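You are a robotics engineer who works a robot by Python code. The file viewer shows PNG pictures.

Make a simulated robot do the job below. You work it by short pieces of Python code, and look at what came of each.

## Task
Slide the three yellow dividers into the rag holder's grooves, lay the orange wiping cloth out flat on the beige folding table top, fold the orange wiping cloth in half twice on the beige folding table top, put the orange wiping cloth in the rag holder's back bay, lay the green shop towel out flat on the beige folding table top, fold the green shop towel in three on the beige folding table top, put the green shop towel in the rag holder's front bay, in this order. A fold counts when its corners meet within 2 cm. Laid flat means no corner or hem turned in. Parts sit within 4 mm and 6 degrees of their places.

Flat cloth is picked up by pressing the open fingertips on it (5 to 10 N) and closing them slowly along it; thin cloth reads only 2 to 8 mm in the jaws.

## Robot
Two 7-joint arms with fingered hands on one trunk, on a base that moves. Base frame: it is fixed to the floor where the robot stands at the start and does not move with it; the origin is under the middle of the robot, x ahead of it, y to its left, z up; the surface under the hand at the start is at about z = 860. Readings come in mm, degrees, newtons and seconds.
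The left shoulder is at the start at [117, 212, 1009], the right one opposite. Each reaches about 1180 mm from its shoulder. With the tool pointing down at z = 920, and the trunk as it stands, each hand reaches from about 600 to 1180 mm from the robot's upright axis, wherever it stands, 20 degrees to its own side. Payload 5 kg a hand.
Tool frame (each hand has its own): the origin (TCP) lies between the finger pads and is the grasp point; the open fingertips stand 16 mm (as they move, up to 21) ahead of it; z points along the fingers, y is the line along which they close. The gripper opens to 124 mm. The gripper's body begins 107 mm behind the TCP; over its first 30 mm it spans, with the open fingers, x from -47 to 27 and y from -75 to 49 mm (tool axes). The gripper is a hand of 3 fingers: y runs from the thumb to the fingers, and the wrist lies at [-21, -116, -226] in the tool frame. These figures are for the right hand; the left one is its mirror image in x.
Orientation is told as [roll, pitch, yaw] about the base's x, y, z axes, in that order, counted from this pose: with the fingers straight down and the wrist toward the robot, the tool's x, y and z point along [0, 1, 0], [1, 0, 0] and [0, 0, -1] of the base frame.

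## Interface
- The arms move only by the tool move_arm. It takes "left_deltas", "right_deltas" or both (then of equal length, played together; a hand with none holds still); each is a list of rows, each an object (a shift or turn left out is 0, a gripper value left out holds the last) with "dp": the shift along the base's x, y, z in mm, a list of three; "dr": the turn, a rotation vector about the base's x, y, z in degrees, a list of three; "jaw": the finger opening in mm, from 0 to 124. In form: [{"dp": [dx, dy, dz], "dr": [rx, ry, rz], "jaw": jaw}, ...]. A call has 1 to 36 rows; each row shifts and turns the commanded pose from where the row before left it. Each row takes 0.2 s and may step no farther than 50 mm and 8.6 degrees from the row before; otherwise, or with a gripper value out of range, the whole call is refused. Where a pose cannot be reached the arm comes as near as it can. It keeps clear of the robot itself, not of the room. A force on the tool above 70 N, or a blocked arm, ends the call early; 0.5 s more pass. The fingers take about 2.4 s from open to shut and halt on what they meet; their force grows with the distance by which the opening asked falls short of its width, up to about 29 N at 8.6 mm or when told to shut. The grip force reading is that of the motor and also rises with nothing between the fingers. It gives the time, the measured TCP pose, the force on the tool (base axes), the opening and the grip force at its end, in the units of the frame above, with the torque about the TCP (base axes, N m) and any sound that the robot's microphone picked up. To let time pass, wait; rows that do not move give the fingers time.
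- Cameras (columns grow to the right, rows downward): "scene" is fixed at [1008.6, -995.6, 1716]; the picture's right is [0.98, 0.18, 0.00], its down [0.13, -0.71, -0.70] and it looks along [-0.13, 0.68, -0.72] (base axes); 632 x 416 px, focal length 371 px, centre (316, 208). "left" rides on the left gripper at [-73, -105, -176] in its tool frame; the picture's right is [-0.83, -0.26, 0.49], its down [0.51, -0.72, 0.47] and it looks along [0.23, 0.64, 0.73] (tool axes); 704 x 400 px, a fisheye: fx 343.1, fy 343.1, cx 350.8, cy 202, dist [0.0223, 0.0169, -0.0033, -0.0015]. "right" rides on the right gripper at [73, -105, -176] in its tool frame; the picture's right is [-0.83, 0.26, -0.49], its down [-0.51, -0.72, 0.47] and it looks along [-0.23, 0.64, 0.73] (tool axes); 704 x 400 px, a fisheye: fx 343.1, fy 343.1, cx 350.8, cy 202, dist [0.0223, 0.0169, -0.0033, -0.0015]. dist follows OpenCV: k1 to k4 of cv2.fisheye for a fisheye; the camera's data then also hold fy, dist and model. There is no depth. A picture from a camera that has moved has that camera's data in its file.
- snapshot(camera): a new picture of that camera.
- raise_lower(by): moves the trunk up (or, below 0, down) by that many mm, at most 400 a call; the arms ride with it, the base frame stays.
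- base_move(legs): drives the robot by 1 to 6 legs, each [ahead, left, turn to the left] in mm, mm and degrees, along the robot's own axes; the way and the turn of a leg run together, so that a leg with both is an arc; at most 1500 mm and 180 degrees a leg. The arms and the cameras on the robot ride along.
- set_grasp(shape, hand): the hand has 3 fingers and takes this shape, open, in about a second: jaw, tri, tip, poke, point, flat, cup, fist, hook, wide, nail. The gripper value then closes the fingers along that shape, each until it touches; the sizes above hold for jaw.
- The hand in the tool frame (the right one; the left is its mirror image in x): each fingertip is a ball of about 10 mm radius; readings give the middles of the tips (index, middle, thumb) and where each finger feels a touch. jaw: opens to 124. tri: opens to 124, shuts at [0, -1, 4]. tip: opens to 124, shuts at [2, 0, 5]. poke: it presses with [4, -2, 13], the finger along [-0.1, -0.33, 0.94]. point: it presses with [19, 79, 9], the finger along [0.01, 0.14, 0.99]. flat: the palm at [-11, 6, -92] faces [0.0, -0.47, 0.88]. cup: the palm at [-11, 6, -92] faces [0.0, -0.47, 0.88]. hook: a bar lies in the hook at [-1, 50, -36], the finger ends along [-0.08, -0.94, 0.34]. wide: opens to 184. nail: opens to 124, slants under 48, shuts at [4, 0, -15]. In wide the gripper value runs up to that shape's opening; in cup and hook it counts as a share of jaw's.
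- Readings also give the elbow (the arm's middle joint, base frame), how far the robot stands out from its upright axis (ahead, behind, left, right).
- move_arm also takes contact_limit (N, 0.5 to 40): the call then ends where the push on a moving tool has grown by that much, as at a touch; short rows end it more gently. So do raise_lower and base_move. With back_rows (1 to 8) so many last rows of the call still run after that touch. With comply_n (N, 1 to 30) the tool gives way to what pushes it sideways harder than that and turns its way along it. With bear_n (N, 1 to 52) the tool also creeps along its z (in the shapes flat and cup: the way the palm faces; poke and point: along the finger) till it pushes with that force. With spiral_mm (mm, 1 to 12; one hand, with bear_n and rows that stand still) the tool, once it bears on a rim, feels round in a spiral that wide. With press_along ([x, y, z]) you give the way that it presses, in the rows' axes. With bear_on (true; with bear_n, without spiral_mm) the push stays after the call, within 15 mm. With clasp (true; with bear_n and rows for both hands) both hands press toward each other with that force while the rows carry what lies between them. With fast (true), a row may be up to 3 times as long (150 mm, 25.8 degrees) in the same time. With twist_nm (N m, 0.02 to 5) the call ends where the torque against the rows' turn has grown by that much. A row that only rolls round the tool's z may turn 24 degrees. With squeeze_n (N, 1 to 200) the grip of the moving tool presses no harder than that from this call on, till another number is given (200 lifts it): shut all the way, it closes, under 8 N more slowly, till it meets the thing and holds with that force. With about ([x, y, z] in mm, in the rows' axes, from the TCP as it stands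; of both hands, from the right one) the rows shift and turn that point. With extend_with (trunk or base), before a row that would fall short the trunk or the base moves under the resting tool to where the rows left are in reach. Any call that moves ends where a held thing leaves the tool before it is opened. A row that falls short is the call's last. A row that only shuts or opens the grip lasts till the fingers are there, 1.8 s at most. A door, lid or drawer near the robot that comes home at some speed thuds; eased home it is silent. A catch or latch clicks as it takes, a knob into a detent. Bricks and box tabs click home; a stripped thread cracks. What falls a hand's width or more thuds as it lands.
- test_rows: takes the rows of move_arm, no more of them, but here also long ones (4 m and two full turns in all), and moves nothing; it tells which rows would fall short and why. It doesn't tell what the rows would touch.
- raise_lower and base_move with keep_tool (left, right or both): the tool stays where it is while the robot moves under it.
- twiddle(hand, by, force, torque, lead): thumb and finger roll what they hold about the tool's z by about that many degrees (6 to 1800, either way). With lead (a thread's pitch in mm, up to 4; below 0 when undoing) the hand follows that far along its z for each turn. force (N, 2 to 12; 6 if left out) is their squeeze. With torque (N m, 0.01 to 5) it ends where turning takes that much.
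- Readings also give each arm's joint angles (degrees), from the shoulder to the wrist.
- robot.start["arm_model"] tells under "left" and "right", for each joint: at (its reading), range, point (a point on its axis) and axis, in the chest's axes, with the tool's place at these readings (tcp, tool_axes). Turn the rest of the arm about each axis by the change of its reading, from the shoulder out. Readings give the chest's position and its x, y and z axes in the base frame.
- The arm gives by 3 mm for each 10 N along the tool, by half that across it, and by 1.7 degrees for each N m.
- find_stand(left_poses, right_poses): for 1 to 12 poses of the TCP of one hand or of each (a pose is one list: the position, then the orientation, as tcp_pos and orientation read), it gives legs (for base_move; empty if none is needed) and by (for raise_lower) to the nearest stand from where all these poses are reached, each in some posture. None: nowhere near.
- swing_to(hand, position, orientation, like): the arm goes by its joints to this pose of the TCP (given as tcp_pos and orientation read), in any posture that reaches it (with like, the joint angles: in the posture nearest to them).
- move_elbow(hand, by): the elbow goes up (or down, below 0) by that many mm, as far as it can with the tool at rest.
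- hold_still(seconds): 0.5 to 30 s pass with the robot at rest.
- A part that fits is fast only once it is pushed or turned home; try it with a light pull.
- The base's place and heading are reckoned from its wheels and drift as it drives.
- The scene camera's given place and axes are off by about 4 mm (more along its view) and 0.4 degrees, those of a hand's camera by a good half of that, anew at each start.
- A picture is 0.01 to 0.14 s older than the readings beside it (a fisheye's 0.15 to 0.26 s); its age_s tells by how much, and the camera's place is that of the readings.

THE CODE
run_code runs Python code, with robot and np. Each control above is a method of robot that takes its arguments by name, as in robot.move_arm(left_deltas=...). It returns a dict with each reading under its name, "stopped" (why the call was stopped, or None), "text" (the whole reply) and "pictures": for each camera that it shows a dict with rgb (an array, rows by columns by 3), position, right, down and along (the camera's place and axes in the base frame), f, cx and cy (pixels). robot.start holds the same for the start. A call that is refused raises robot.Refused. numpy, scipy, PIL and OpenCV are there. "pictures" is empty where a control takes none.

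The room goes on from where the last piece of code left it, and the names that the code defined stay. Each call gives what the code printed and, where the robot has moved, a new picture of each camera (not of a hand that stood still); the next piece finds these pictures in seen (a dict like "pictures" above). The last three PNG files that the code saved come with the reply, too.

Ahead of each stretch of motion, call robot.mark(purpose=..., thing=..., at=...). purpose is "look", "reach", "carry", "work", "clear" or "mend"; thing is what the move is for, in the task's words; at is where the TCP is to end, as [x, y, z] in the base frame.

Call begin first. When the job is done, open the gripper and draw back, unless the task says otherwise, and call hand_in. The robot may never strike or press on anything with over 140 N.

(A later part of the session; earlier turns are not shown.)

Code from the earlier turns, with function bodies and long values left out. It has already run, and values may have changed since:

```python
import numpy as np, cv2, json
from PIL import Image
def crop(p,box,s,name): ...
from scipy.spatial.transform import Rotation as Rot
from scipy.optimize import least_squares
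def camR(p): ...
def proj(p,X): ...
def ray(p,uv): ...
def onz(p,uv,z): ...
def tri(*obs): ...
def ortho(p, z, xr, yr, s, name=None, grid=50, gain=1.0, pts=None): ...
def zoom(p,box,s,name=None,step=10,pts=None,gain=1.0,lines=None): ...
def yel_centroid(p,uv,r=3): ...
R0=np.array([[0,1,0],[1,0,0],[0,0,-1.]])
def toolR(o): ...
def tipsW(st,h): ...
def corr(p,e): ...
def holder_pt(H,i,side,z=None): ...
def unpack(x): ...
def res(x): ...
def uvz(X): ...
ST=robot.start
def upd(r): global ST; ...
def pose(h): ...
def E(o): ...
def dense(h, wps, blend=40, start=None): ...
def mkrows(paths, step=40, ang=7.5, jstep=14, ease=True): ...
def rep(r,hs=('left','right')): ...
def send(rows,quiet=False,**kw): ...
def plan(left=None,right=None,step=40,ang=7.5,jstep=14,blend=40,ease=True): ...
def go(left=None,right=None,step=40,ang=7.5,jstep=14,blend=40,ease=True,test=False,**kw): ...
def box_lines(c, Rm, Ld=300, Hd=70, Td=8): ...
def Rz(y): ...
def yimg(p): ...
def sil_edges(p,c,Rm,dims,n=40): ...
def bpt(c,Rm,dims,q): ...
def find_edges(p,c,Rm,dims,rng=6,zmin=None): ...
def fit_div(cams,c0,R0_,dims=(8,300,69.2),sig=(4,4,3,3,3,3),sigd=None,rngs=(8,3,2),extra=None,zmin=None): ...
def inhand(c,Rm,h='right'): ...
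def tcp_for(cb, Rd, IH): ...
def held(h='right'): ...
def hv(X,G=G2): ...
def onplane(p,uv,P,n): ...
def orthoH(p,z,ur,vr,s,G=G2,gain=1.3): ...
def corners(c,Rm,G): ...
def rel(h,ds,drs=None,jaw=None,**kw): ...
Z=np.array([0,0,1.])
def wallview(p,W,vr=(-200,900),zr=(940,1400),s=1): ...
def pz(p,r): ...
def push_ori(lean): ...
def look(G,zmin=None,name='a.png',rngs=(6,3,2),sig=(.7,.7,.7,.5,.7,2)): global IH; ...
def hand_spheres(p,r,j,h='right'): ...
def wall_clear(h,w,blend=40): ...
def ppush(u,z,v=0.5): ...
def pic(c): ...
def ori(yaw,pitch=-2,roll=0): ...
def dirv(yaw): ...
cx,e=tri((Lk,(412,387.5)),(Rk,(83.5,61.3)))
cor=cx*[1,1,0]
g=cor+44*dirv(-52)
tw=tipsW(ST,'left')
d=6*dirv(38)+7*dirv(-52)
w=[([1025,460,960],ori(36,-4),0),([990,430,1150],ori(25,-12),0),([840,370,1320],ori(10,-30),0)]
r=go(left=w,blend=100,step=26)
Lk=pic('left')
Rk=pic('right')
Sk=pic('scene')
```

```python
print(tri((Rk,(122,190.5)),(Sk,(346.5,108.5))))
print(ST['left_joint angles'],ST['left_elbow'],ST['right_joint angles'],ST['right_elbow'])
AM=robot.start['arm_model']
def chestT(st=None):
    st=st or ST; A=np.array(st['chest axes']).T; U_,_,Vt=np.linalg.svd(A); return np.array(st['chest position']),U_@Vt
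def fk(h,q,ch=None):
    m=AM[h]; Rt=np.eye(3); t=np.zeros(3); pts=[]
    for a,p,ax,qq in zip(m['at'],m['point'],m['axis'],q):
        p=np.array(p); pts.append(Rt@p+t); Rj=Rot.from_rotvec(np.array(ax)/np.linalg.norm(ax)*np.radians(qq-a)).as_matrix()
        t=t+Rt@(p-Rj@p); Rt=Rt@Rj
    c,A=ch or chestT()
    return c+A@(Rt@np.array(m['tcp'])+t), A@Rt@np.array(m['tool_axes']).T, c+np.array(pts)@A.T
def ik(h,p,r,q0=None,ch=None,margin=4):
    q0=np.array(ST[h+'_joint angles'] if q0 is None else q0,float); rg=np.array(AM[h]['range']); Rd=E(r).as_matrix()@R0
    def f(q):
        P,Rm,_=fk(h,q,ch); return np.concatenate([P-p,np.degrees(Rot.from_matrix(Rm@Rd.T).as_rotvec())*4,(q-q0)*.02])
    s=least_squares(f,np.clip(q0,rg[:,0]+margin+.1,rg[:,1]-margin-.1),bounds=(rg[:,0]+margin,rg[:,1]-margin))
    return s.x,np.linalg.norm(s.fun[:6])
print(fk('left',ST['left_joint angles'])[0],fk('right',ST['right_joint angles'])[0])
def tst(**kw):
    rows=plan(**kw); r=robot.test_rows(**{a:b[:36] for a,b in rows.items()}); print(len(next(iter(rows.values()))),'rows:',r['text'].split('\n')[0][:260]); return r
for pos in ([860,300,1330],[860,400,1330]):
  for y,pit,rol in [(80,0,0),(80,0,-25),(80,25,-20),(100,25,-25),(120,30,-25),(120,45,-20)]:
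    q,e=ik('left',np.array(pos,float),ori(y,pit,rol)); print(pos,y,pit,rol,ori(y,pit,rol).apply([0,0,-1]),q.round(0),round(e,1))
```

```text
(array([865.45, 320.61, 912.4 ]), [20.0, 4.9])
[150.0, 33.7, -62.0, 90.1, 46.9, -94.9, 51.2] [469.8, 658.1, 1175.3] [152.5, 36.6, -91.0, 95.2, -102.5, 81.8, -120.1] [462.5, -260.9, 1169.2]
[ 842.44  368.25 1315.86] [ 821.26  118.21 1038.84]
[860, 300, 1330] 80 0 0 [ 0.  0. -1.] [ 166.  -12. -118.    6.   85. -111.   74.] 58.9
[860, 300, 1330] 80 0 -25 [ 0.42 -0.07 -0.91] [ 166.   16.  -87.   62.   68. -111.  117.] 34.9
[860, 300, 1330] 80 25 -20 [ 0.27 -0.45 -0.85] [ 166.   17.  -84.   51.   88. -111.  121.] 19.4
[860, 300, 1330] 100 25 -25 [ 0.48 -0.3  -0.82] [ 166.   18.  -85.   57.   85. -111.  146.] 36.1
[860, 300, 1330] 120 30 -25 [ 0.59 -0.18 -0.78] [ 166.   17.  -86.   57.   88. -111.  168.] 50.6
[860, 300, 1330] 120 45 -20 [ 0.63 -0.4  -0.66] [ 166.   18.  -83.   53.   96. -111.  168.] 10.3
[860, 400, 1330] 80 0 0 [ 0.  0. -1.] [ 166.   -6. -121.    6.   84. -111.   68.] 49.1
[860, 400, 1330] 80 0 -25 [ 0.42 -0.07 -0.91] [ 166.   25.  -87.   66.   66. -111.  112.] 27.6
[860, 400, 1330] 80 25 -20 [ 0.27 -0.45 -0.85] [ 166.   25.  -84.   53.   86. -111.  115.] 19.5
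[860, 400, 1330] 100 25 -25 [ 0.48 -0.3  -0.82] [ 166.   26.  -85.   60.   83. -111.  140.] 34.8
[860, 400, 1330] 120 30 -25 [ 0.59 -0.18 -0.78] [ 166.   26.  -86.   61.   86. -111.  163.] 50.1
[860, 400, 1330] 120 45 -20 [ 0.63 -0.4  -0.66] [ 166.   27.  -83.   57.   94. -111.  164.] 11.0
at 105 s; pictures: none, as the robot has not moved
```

```python
r=upd(robot.raise_lower(by=250,keep_tool='both')); rep(r)
print(r['chest position'],r['chest axes'],r['left_joint angles'],r['right_joint angles'],r['trunk travel left (down, up)'],r['left_elbow'],r['right_elbow'])
for pos in ([860,300,1330],[860,400,1330]):
  for y,pit,rol in [(80,0,0),(80,0,-25),(80,25,-20),(100,25,-25),(120,30,-25),(120,45,-20)]:
    q,e=ik('left',np.array(pos,float),ori(y,pit,rol)); print(pos,y,pit,rol,q.round(0),round(e,1))
```

```text
left [841.6, 368.8, 1315.5] [0.0, -29.8, 10.1] F [0.2, -0.9, -0.1] T [-0.01, 0.0, -0.02] w 10.3 g 16.2
right [820.3, 118.5, 1036.6] [0.1, 0.0, -0.1] F [0.3, -0.1, 0.3] T [0.01, -0.01, -0.02] w 82.0 g 0.0
[20.2, 204.3, 1270.6] [[0.9046, 0.0042, -0.4262], [-0.0046, 1.0, 0.0], [0.4262, 0.002, 0.9046]] [120.7, 41.8, -73.5, 103.5, 36.4, -83.1, 66.5] [125.3, 35.6, -103.9, 95.0, -117.0, 64.4, -111.1] [-455.0, 109.0] [414.3, 711.0, 1310.5] [443.0, -256.5, 1324.0]
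[860, 300, 1330] 80 0 0 [ 146.    6. -114.   50.   91. -111.  110.] 0.0
[860, 300, 1330] 80 0 -25 [ 136.   20.  -90.   76.   63. -111.  133.] 0.0
[860, 300, 1330] 80 25 -20 [ 127.   23.  -70.   70.   71. -111.  131.] 0.0
[860, 300, 1330] 100 25 -25 [ 132.   22.  -81.   72.   75. -111.  156.] 0.0
[860, 300, 1330] 120 30 -25 [ 137.   18.  -89.   62.   84. -111.  168.] 29.0
[860, 300, 1330] 120 45 -20 [ 122.   23.  -61.   71.   72. -111.  168.] 31.6
[860, 400, 1330] 80 0 0 [ 145.   17. -111.   57.   85. -111.  107.] 0.0
[860, 400, 1330] 80 0 -25 [ 133.   30.  -85.   81.   58. -111.  127.] 0.0
[860, 400, 1330] 80 25 -20 [ 125.   31.  -68.   73.   69. -111.  124.] 0.0
[860, 400, 1330] 100 25 -25 [ 131.   31.  -79.   75.   72. -111.  150.] 0.0
[860, 400, 1330] 120 30 -25 [ 135.   28.  -86.   70.   80. -111.  168.] 12.7
[860, 400, 1330] 120 45 -20 [ 121.   32.  -61.   75.   73. -111.  168.] 11.4
at 112 s; pictures: scene
```

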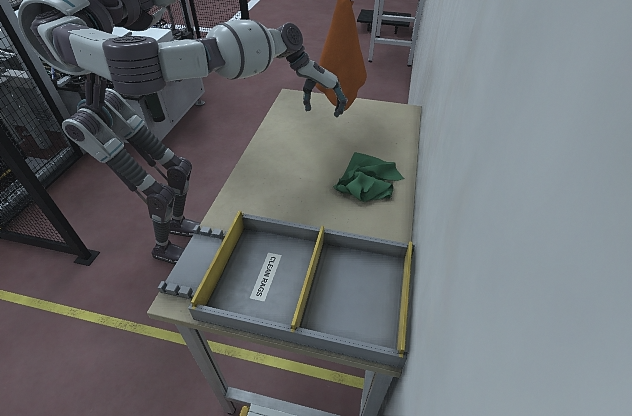

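```python
def frame(z,x):
    z=np.array(z,float); z/=np.linalg.norm(z); x=np.array(x,float); x=x-z*(x@z); x/=np.linalg.norm(x)
    return Rot.from_matrix(np.array([x,np.cross(z,x),z]).T@R0.T)
def side(yaw,down): return frame(dirv(yaw)*np.cos(np.radians(down))-Z*np.sin(np.radians(down)),Z)
wl=[([845,350,1320],ori(45,-10,-8),0),([855,310,1320],ori(100,20,-20),0)]
wr=[([720,110,1040],Rot.from_rotvec(side(20,20).as_rotvec()*.5),70),([660,185,1040],side(20,20),60)]
print(ik('right',np.array([660,185,1040.]),side(20,20)))
tst(left=wl,right=wr,step=25,ang=6,blend=60)
```

```text
(array([ 124.48,   22.28, -123.41,  128.14, -159.4 ,  111.  ,   27.66]), np.float64(0.054098392403617364))
21 rows: every row is in reach
at 112 s; pictures: scene
```

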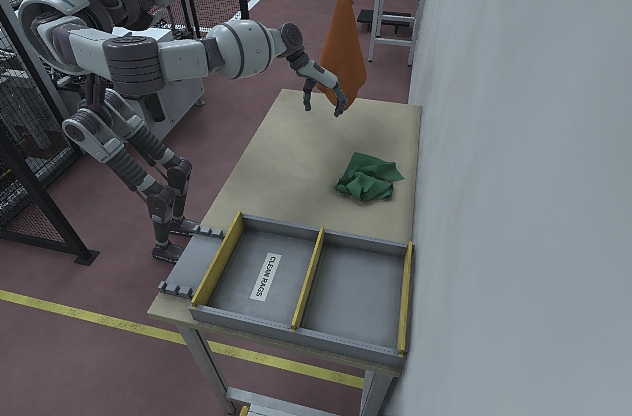

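```python
wr=[([730,105,1040],Rot.from_rotvec(side(38,15).as_rotvec()*.5),70),([680,165,1040],side(38,15),60)]
print(ik('right',np.array([680,165,1040.]),side(38,15)))
robot.mark(purpose='reach',thing='orange wiping cloth',at=[790,240,1020])
r=go(left=wl,right=wr,step=25,ang=6,blend=60)
print(r['left_joint angles'],r['right_joint angles'])
robot.hold_still(seconds=1.0)
Lk=pic('left'); Rk=pic('right'); Sk=pic('scene')
zoom(Sk,(270,0,400,150),8,'a.png',gain=1.5)
zoom(Rk,(0,0,704,400),2,'b.png',gain=1.5,step=50)
```

```text
(array([ 142.21,   16.71, -143.  ,  130.14, -160.  ,   90.24,   41.96]), np.float64(35.89140415133693))
left [848.2, 337.3, 1319.3] [-15.9, -0.8, 65.4] F [0.0, -0.2, -1.3] T [-0.01, 0.0, -0.01] w 10.3 g 16.1
right [719.7, 123.1, 1042.5] [47.4, -8.1, -33.3] F [0.3, 0.5, 0.1] T [0.06, -0.02, 0.0] w 67.0 g 0.0
  | right hand out of reach, approached as far as the arm can: row 12 (row 12: joint 5 at its end (1 is at the shoulder); short by 6.0 mm and 4.0 degrees) / left joints allow a turn about the tool's z of: [210.0, -80.0] / right joints allow a turn about the tool's z of: [270.0, 0.0]
[132.1, 25.7, -82.9, 79.3, 60.1, -110.3, 112.6] [106.4, 53.0, -93.6, 125.8, -163.7, 66.0, -41.4]
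at 117 s; pictures: scene, right, left, a.png, b.png
```

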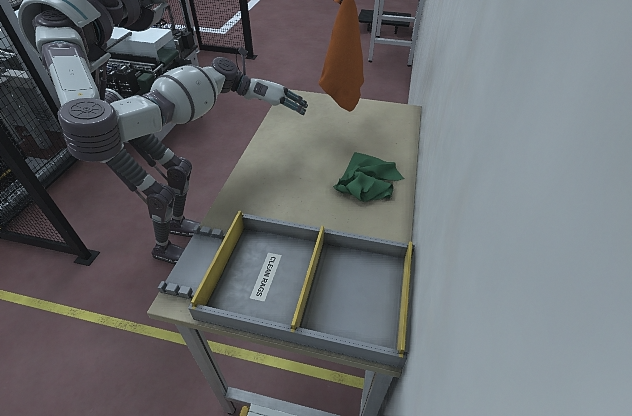

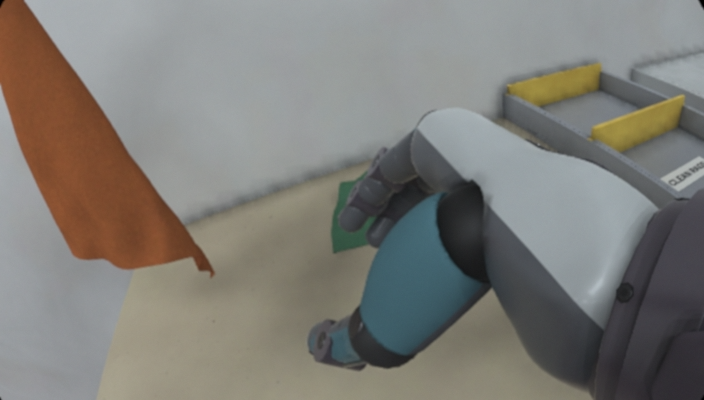

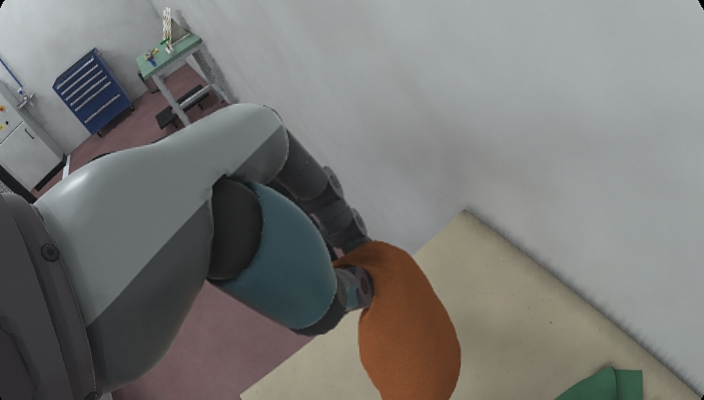

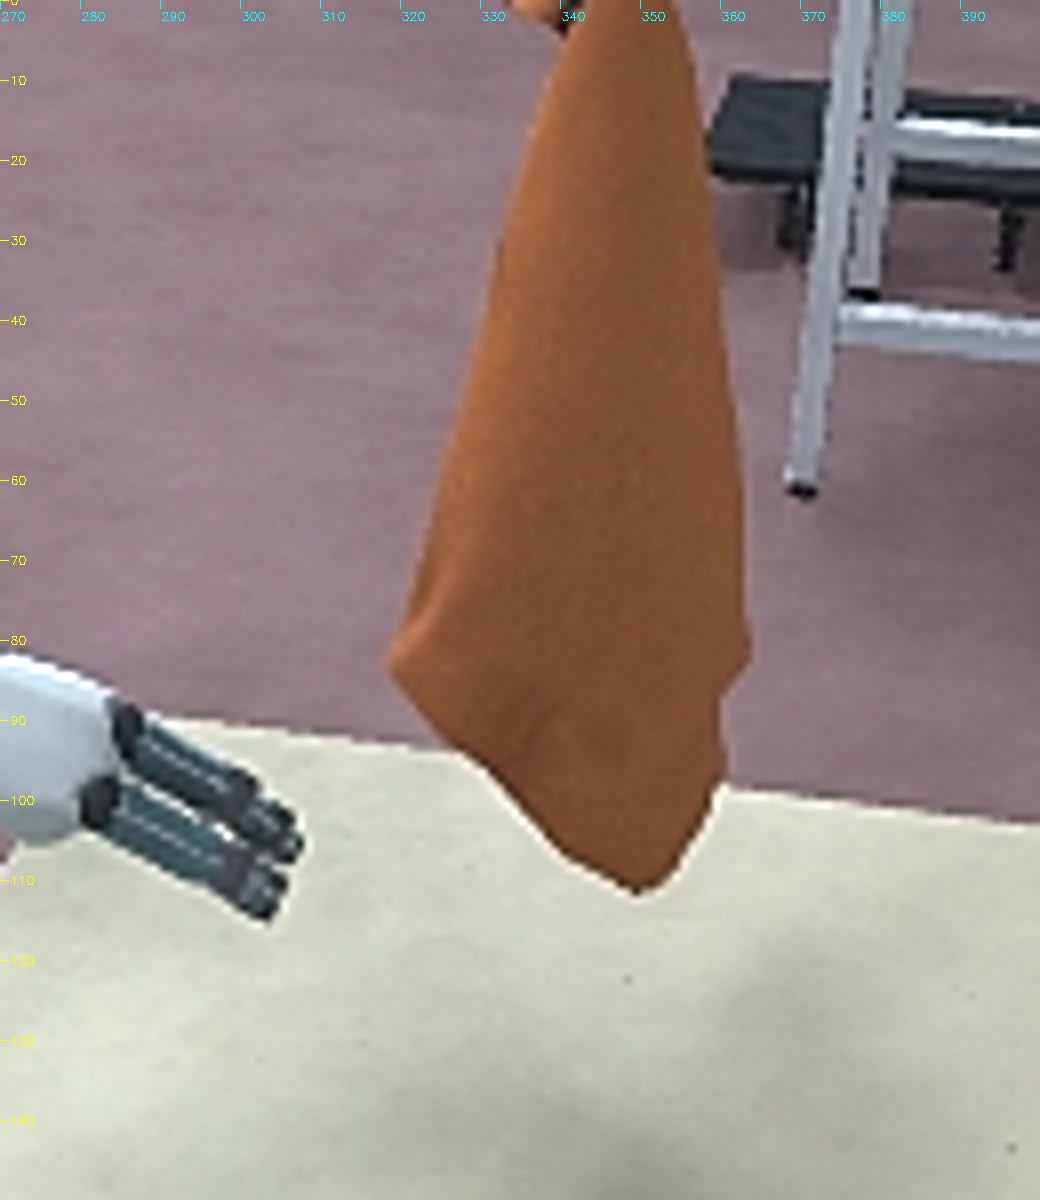

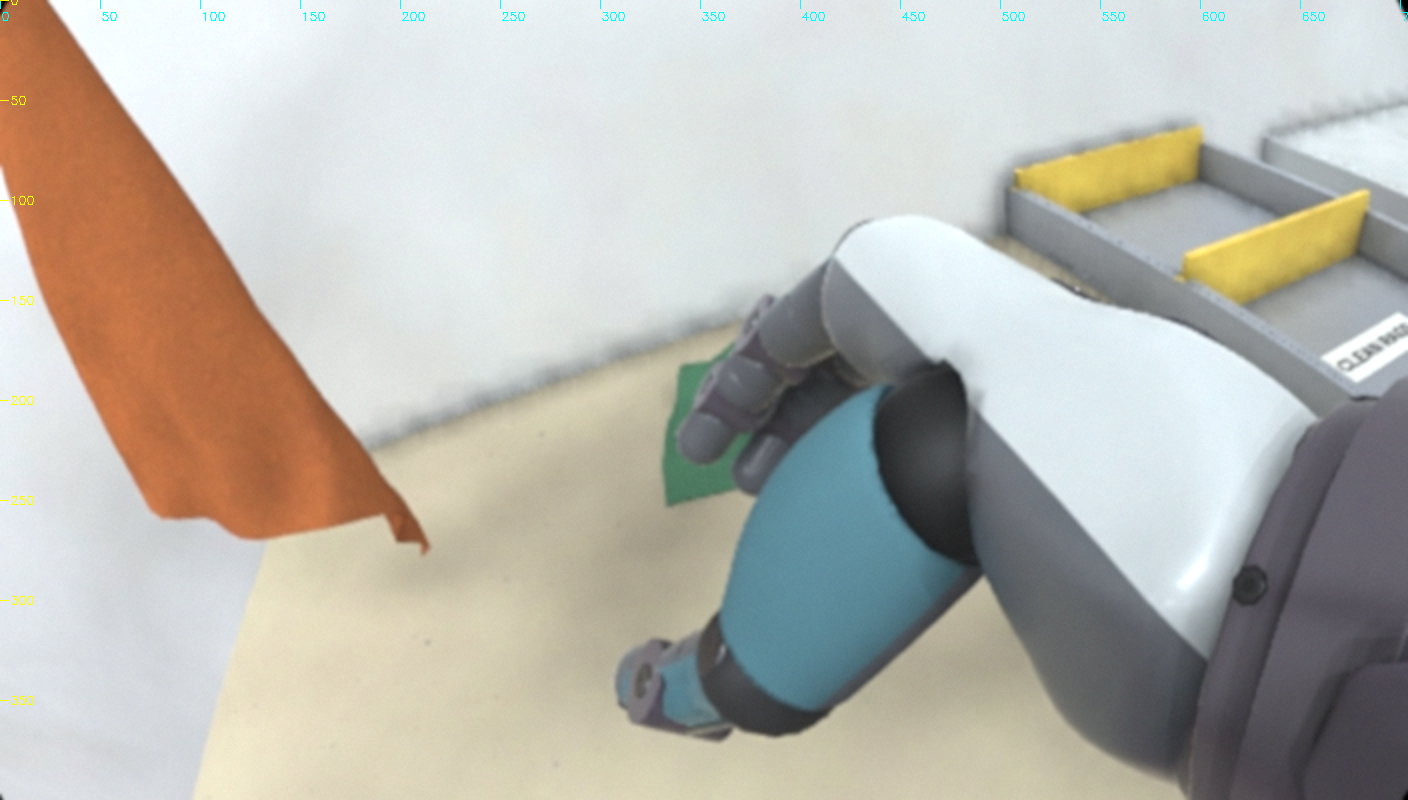

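```python
print('B?',tri((Rk,(80,258.5)),(Sk,(318.5,82.5))))
print('C',tri((Rk,(213,277)),(Sk,(350,111.8))))
pA=pose('left')[0]
def epi(p,uv,q,zs):
    return np.array([proj(q,onz(p,uv,z)) for z in zs])
for uv in [(318.5,82.5),(323,73),(329,95),(341,107),(364,81.5),(361,96)]:
    print(uv,[(z,onz(Sk,uv,z)[:2].round(0).tolist()) for z in (940,980,1020,1060)])
ls=[epi(Sk,uv,Rk,np.arange(900,1100,10)) for uv in [(318.5,82.5),(329,95),(341,107),(364,81.5)]]
zoom(Rk,(0,100,260,320),5,'b.png',gain=1.7,step=20,lines=ls)
zoom(Lk,(300,220,520,400),6,'c.png',gain=1.5,step=20)
print(ST['right_elbow'],Rk['position'],pA)
```

```text
B? (array([ 772.98,  305.82, 1066.4 ]), [36.6, 8.5])
C (array([898.68, 289.87, 931.08]), [0.5, 0.2])
(318.5, 82.5) [(940, [738.0, 482.0]), (980, [752.0, 406.0]), (1020, [766.0, 330.0]), (1060, [779.0, 254.0])]
(323, 73) [(940, [742.0, 572.0]), (980, [756.0, 491.0]), (1020, [769.0, 410.0]), (1060, [783.0, 330.0])]
(329, 95) [(940, [800.0, 387.0]), (980, [810.0, 316.0]), (1020, [821.0, 245.0]), (1060, [831.0, 173.0])]
(341, 107) [(940, [861.0, 304.0]), (980, [868.0, 237.0]), (1020, [876.0, 171.0]), (1060, [883.0, 104.0])]
(364, 81.5) [(940, [929.0, 528.0]), (980, [933.0, 450.0]), (1020, [937.0, 372.0]), (1060, [941.0, 293.0])]
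(361, 96) [(940, [929.0, 404.0]), (980, [933.0, 332.0]), (1020, [937.0, 260.0]), (1060, [941.0, 188.0])]
[352.3, -365.7, 1210.6] [ 566.99  124.84 1198.25] [ 848.2  337.3 1319.3]
at 117 s; pictures: b.png, c.png
```

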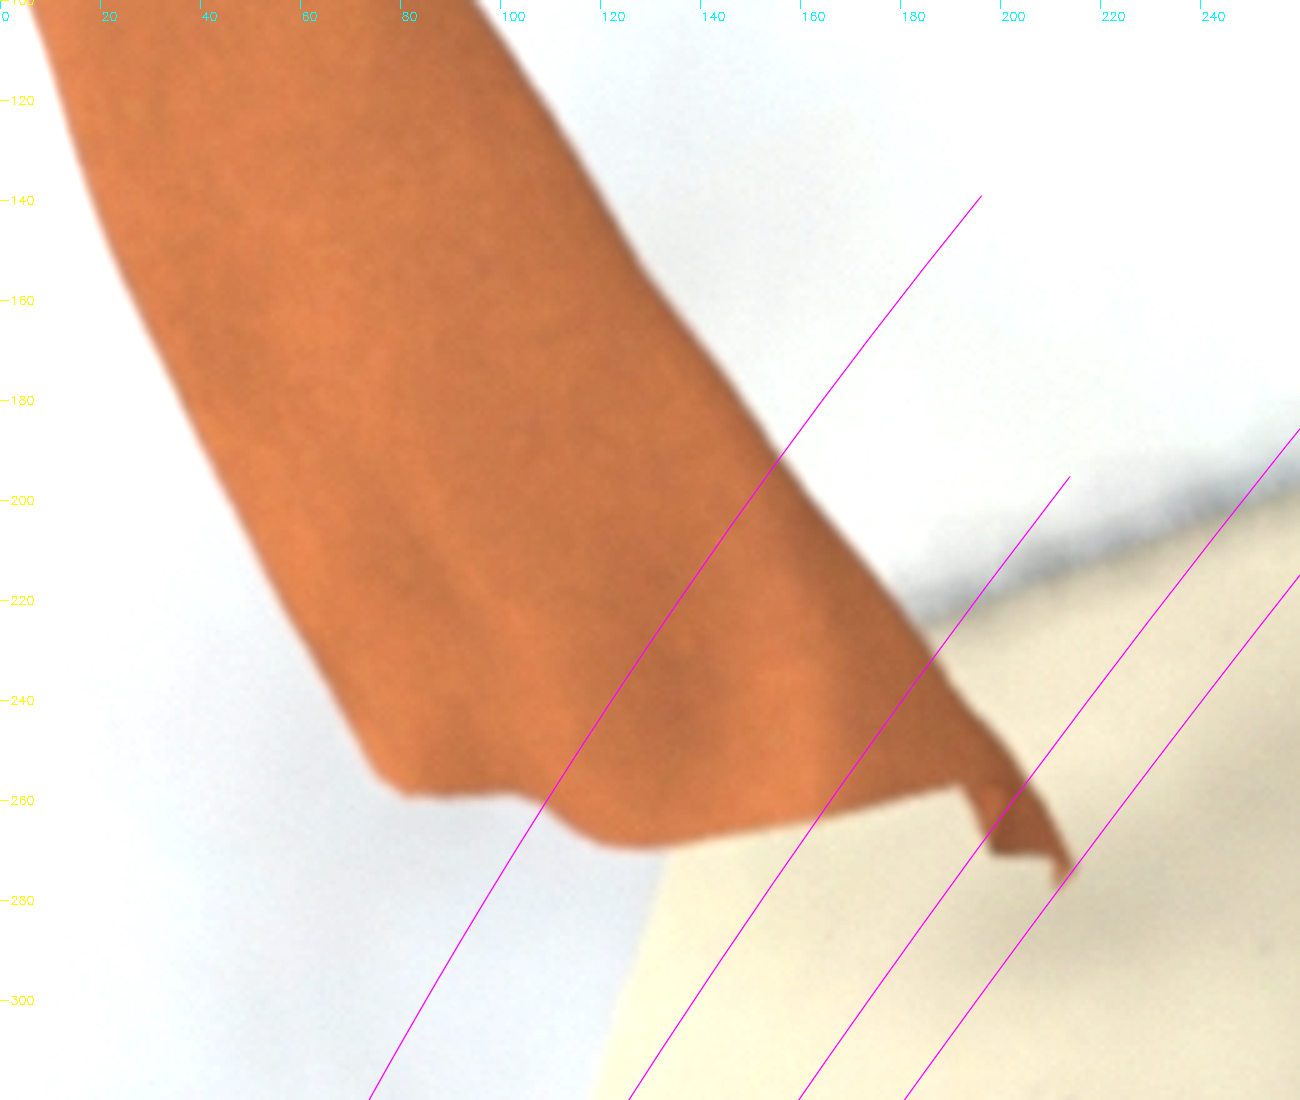

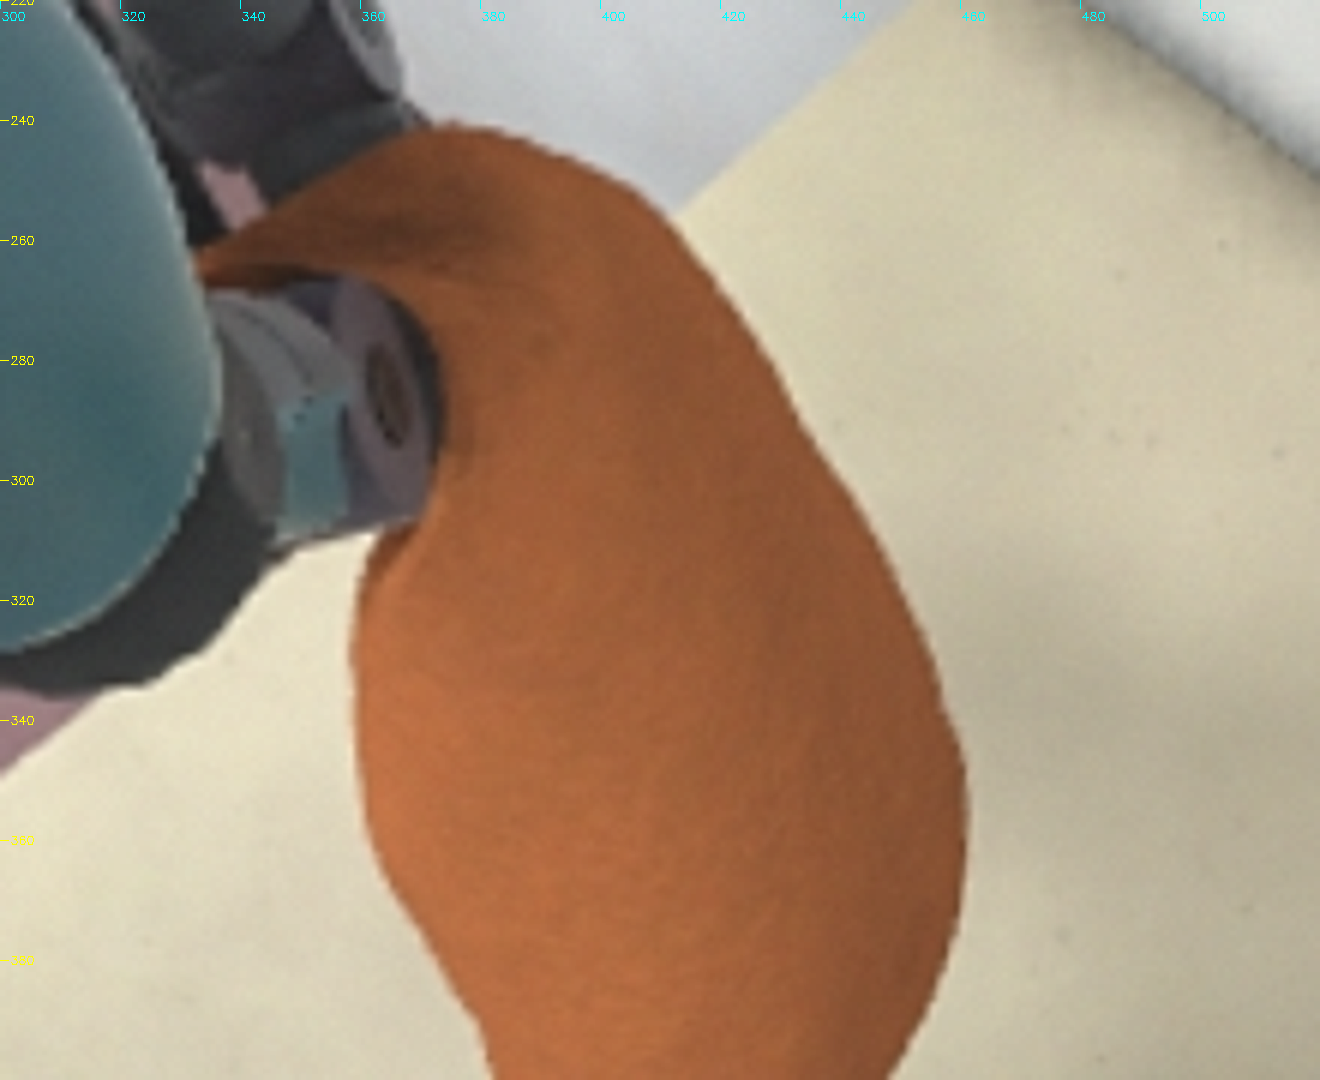

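```python
for o in [(112,15,-20),(115,10,-15),(120,10,-15),(120,20,-10)]:
    print(o,ik('left',np.array([860,370,1310.]),ori(*o),margin=1))
wl=[([860,370,1310],ori(112,15,-20),0)]
r=tst(left=wl,ang=5)
if 'every row' in r['text']:
    r=go(left=wl,ang=5); print(r['left_joint angles'])
    robot.hold_still(seconds=1.0)
    Lk=pic('left'); Rk=pic('right'); Sk=pic('scene')
    zoom(Sk,(290,0,400,150),8,'a.png',gain=1.5)
    zoom(Rk,(0,0,300,340),4,'b.png',gain=1.5,step=20)
```

```text
(112, 15, -20) (array([ 138.92,   20.75,  -96.78,   64.52,   82.86, -114.  ,  156.91]), np.float64(0.008937774670079715))
(115, 10, -15) (array([ 143.49,   14.98, -109.22,   56.02,   93.1 , -114.  ,  152.04]), np.float64(0.013911607879976322))
(120, 10, -15) (array([ 144.65,   12.89, -113.53,   53.12,   97.73, -114.  ,  155.27]), np.float64(0.016804342436255428))
(120, 20, -10) (array([ 140.23,   18.69, -100.08,   55.29,   94.92, -114.  ,  156.35]), np.float64(0.012438245451887094))
12 rows: every row is in reach
left [860.7, 368.7, 1311.3] [-19.6, 15.0, 112.0] F [-0.5, -0.2, -0.4] T [0.05, -0.03, 0.0] w 10.3 g 15.9
  | left joints allow a turn about the tool's z of: [310.0, -20.0]
[145.1, 19.1, -109.8, 64.1, 93.5, -107.1, 156.9]
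at 122 s; pictures: scene, left, a.png, b.png
```

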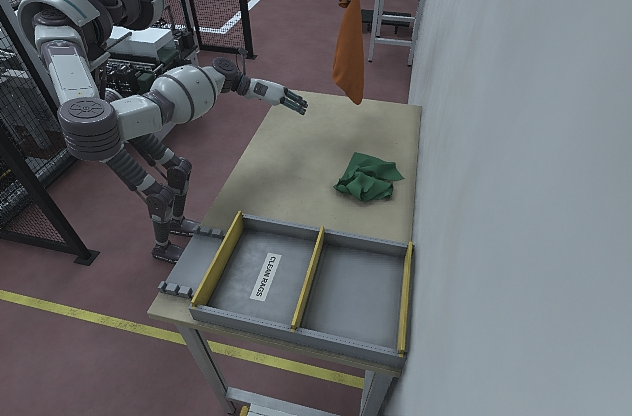

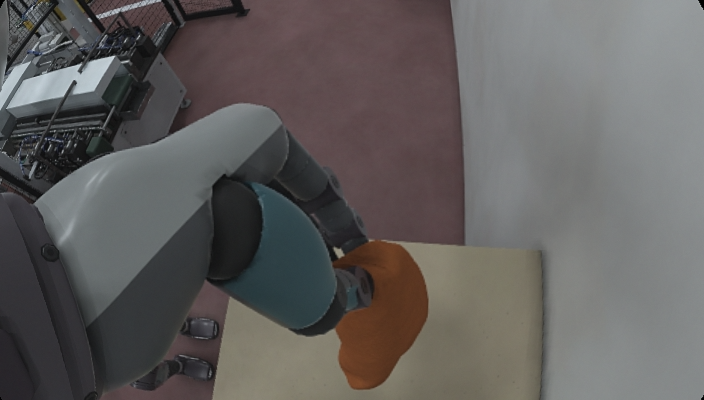

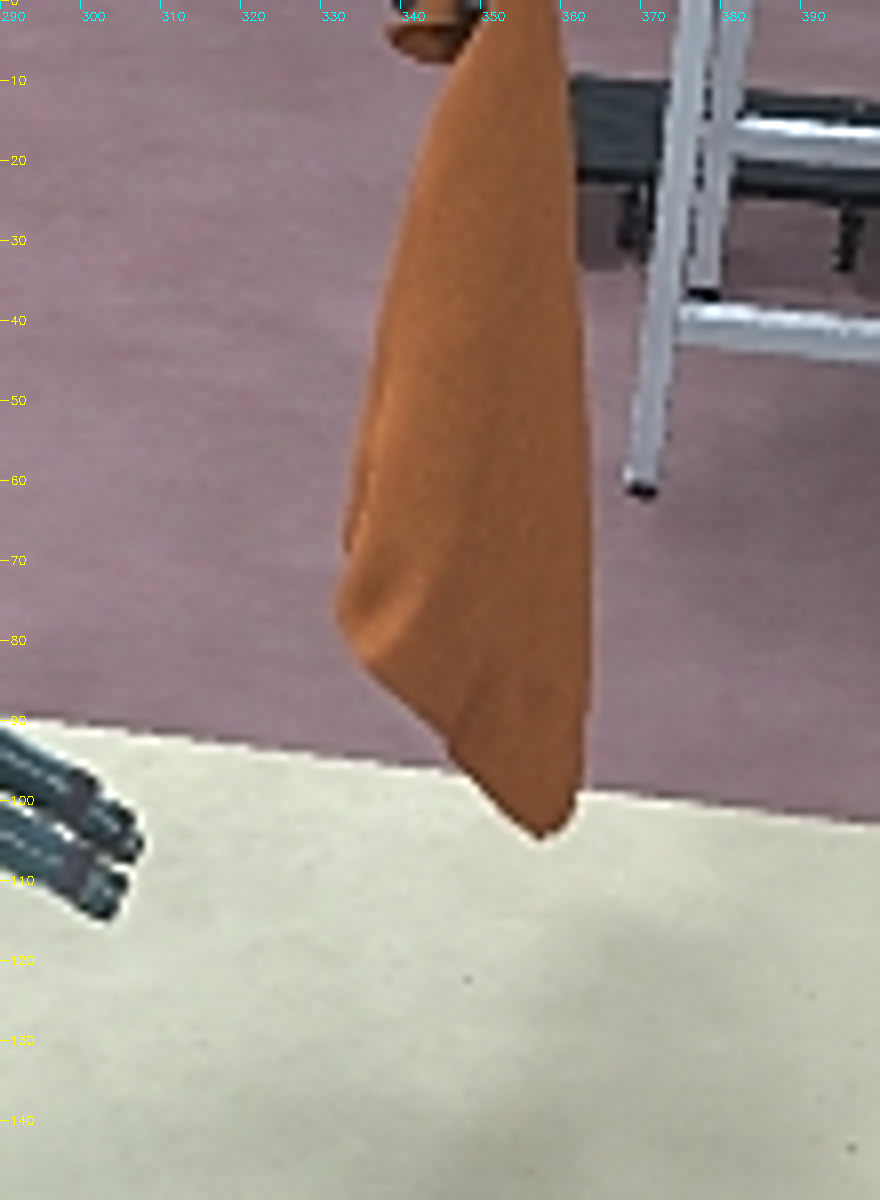

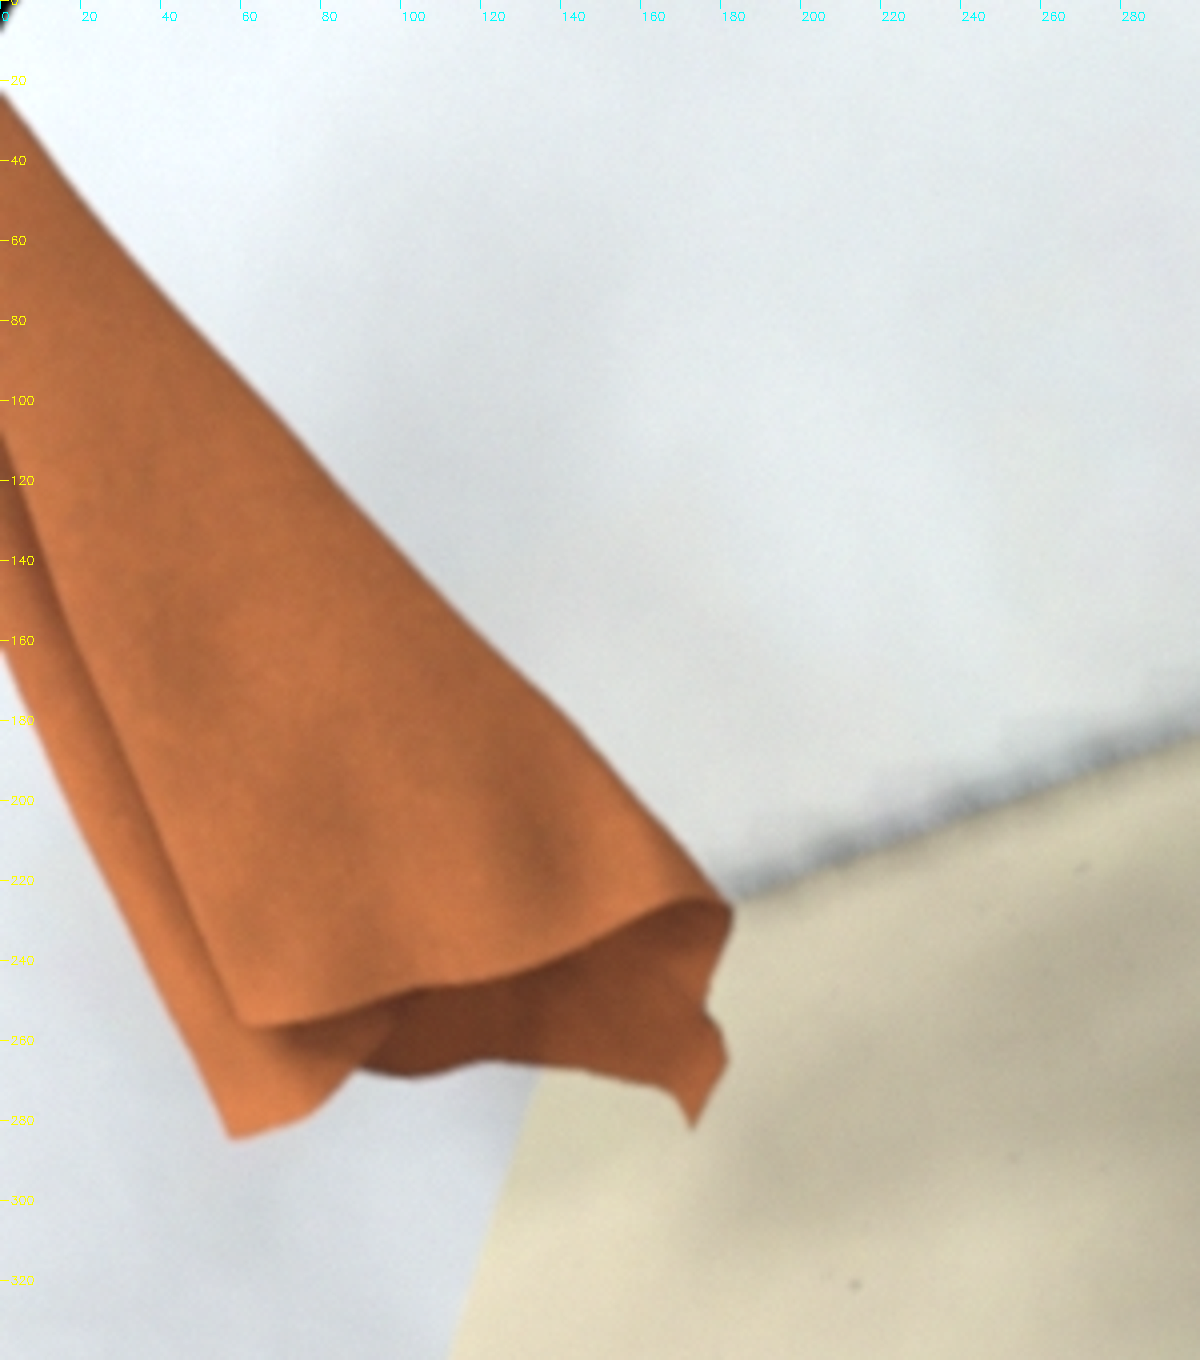

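```python
pA=pose('left')[0]
Cc,e=tri((Rk,(173,282.5)),(Sk,(357.7,105))); print('C',Cc,e,np.linalg.norm(Cc-pA))
rp=[(182,264),(176,251),(183,227),(170,224.3),(150,233),(130,242),(100,247),(80,253),(61,256),(58,284),(90,266)]
cols=[]
ls=[epi(Rk,uv,Sk,np.arange(930,1110,10)) for uv in rp]
for uv in rp: print(uv,[(z,onz(Rk,uv,z)[:2].round(0).tolist(),int(np.linalg.norm(onz(Rk,uv,z)-pA))) for z in (980,1000,1020,1040)])
im=zoom(Sk,(320,40,375,112),16,None,gain=1.5,lines=ls)
for i,uv in enumerate(rp):
    q=(proj(Sk,onz(Rk,uv,1020))-[320,40])*16; cv2.putText(im,str(i),(int(q[0]),int(q[1])),0,.6,(0,255,0),2)
Image.fromarray(im).save('a.png')
zoom(Rk,(20,200,120,300),12,'b.png',gain=1.6)
zoom(Lk,(310,280,440,400),9,'c.png',gain=1.6)
```

```text
C [922.43 358.44 925.16] [0.6, 0.2] 391.1766080850694
(182, 264) [(980, [879.0, 304.0], 338), (1000, [851.0, 287.0], 321), (1020, [822.0, 271.0], 309), (1040, [794.0, 255.0], 301)]
(176, 251) [(980, [910.0, 317.0], 338), (1000, [879.0, 300.0], 319), (1020, [848.0, 282.0], 304), (1040, [816.0, 265.0], 294)]
(183, 227) [(980, [961.0, 315.0], 350), (1000, [925.0, 297.0], 325), (1020, [889.0, 280.0], 305), (1040, [853.0, 263.0], 291)]
(170, 224.3) [(980, [982.0, 341.0], 354), (1000, [944.0, 321.0], 325), (1020, [906.0, 301.0], 302), (1040, [868.0, 281.0], 285)]
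(150, 233) [(980, [981.0, 376.0], 352), (1000, [943.0, 353.0], 322), (1020, [905.0, 330.0], 297), (1040, [867.0, 307.0], 278)]
(130, 242) [(980, [979.0, 413.0], 354), (1000, [941.0, 387.0], 322), (1020, [904.0, 360.0], 294), (1040, [866.0, 334.0], 273)]
(100, 247) [(980, [1003.0, 485.0], 378), (1000, [963.0, 452.0], 338), (1020, [923.0, 419.0], 302), (1040, [883.0, 386.0], 272)]
(80, 253) [(980, [1012.0, 537.0], 401), (1000, [972.0, 499.0], 355), (1020, [931.0, 461.0], 313), (1040, [890.0, 424.0], 278)]
(61, 256) [(980, [1033.0, 598.0], 438), (1000, [990.0, 555.0], 385), (1020, [947.0, 512.0], 335), (1040, [905.0, 468.0], 292)]
(58, 284) [(980, [945.0, 557.0], 390), (1000, [911.0, 518.0], 348), (1020, [876.0, 478.0], 311), (1040, [841.0, 438.0], 280)]
(90, 266) [(980, [958.0, 488.0], 365), (1000, [922.0, 455.0], 328), (1020, [887.0, 422.0], 297), (1040, [851.0, 388.0], 272)]
at 122 s; pictures: a.png, b.png, c.png
```

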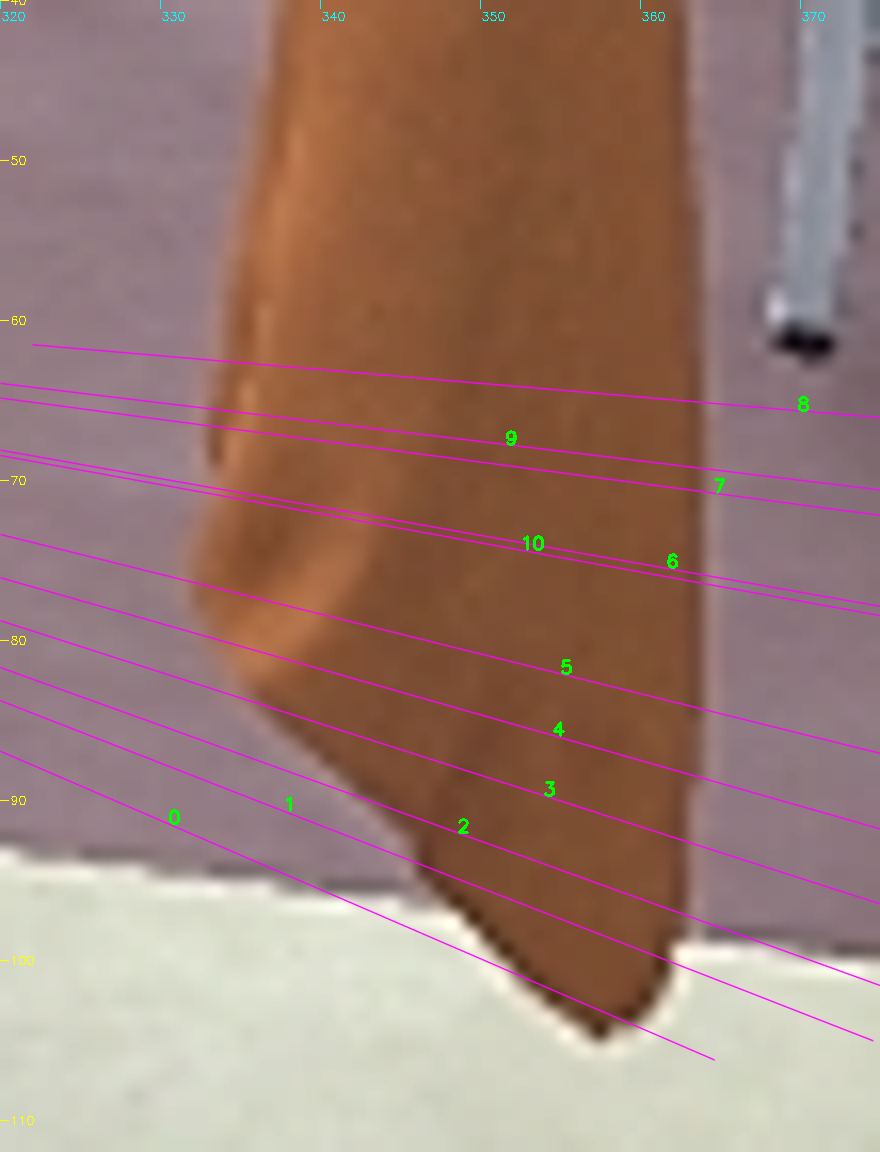

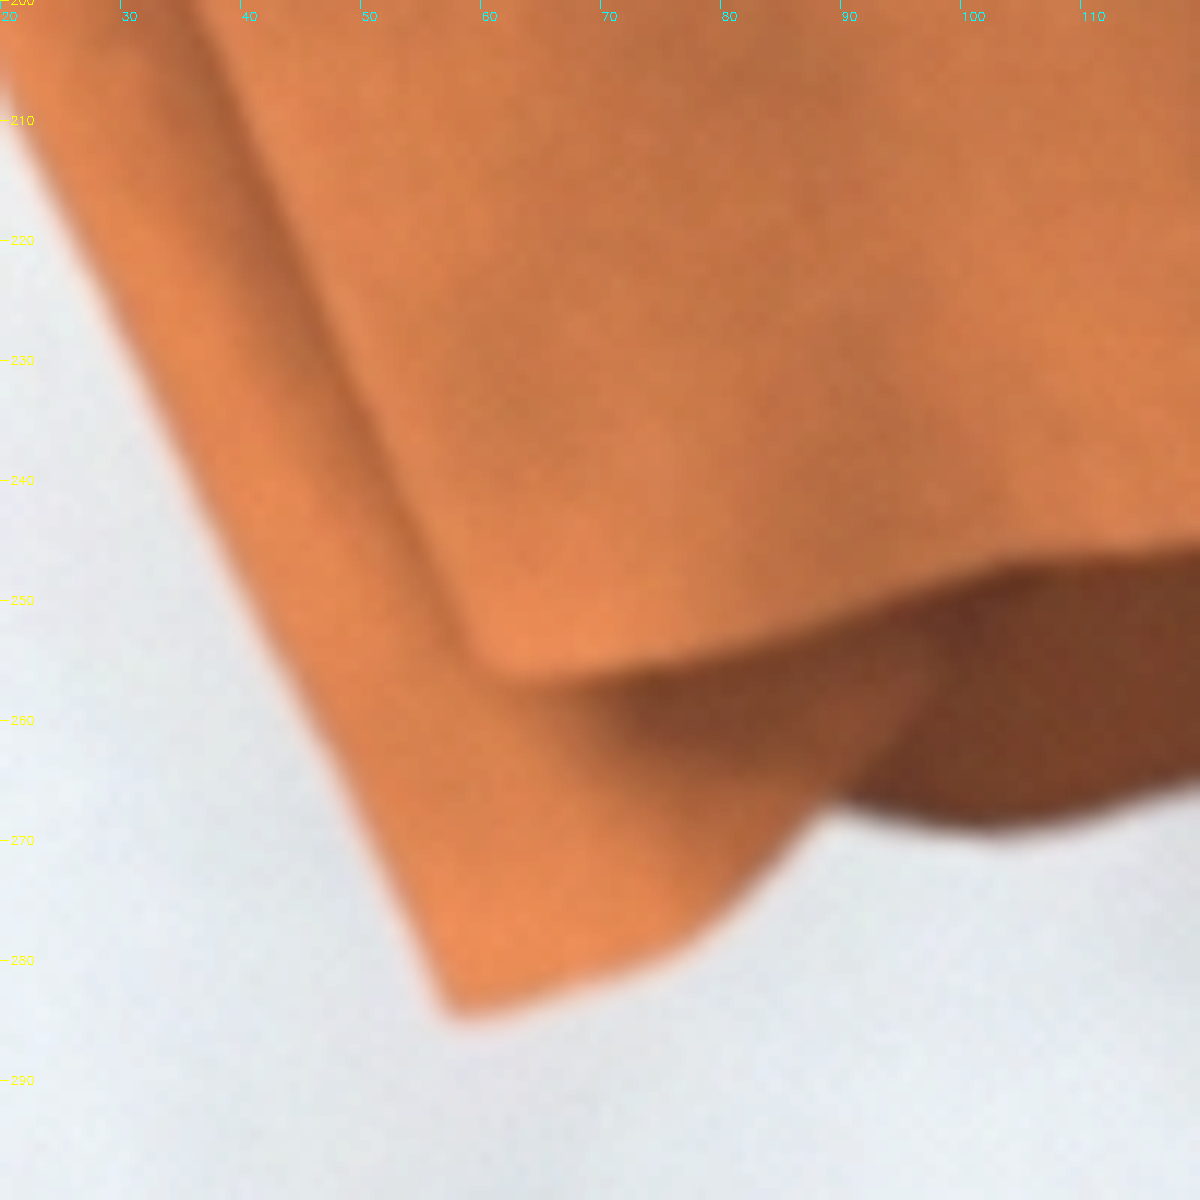

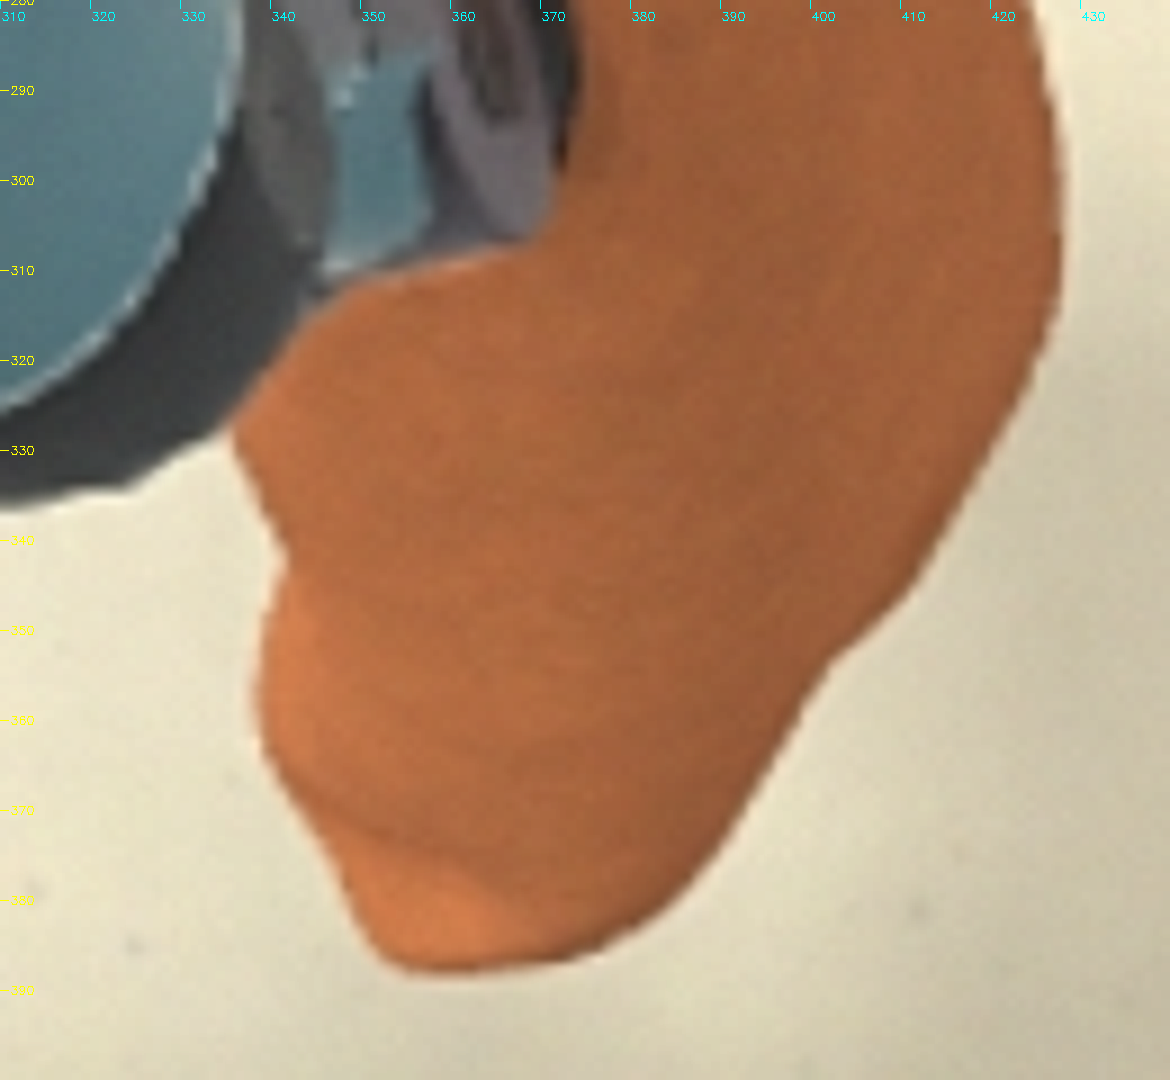

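```python
oL=ori(100,10,-15)
for p_ in ([800,150,1265],[680,170,1105],[730,270,1060],[800,400,1030]): print(p_,*ik('left',np.array(p_,float),oL,margin=1))
wl=[([830,280,1305],oL,0),([800,160,1268],oL,0),([680,175,1108],oL,0)]
wr=[([680,-40,1050],ori(0,-10,15),60),([660,-110,1030],ori(10,-10,0),50),([660,-110,1030],None,50)]
tst(left=wl,right=wr,step=22,blend=40)
```

```text
[800, 150, 1265] [ 142.59    3.42 -106.53   64.31   97.67 -109.61  158.65] 0.001445261871303022
[680, 170, 1105] [ 161.68   -4.53 -140.99   95.38  125.49  -72.15  171.  ] 0.02824063853017616
[730, 270, 1060] [ 152.9     8.24 -139.84   95.5   110.22  -74.77  171.  ] 0.03781677782881832
[800, 400, 1030] [ 132.77   29.81 -117.18   88.97   83.19  -92.51  161.95] 0.005105853455055524
24 rows: every row is in reach
at 122 s; pictures: scene
```

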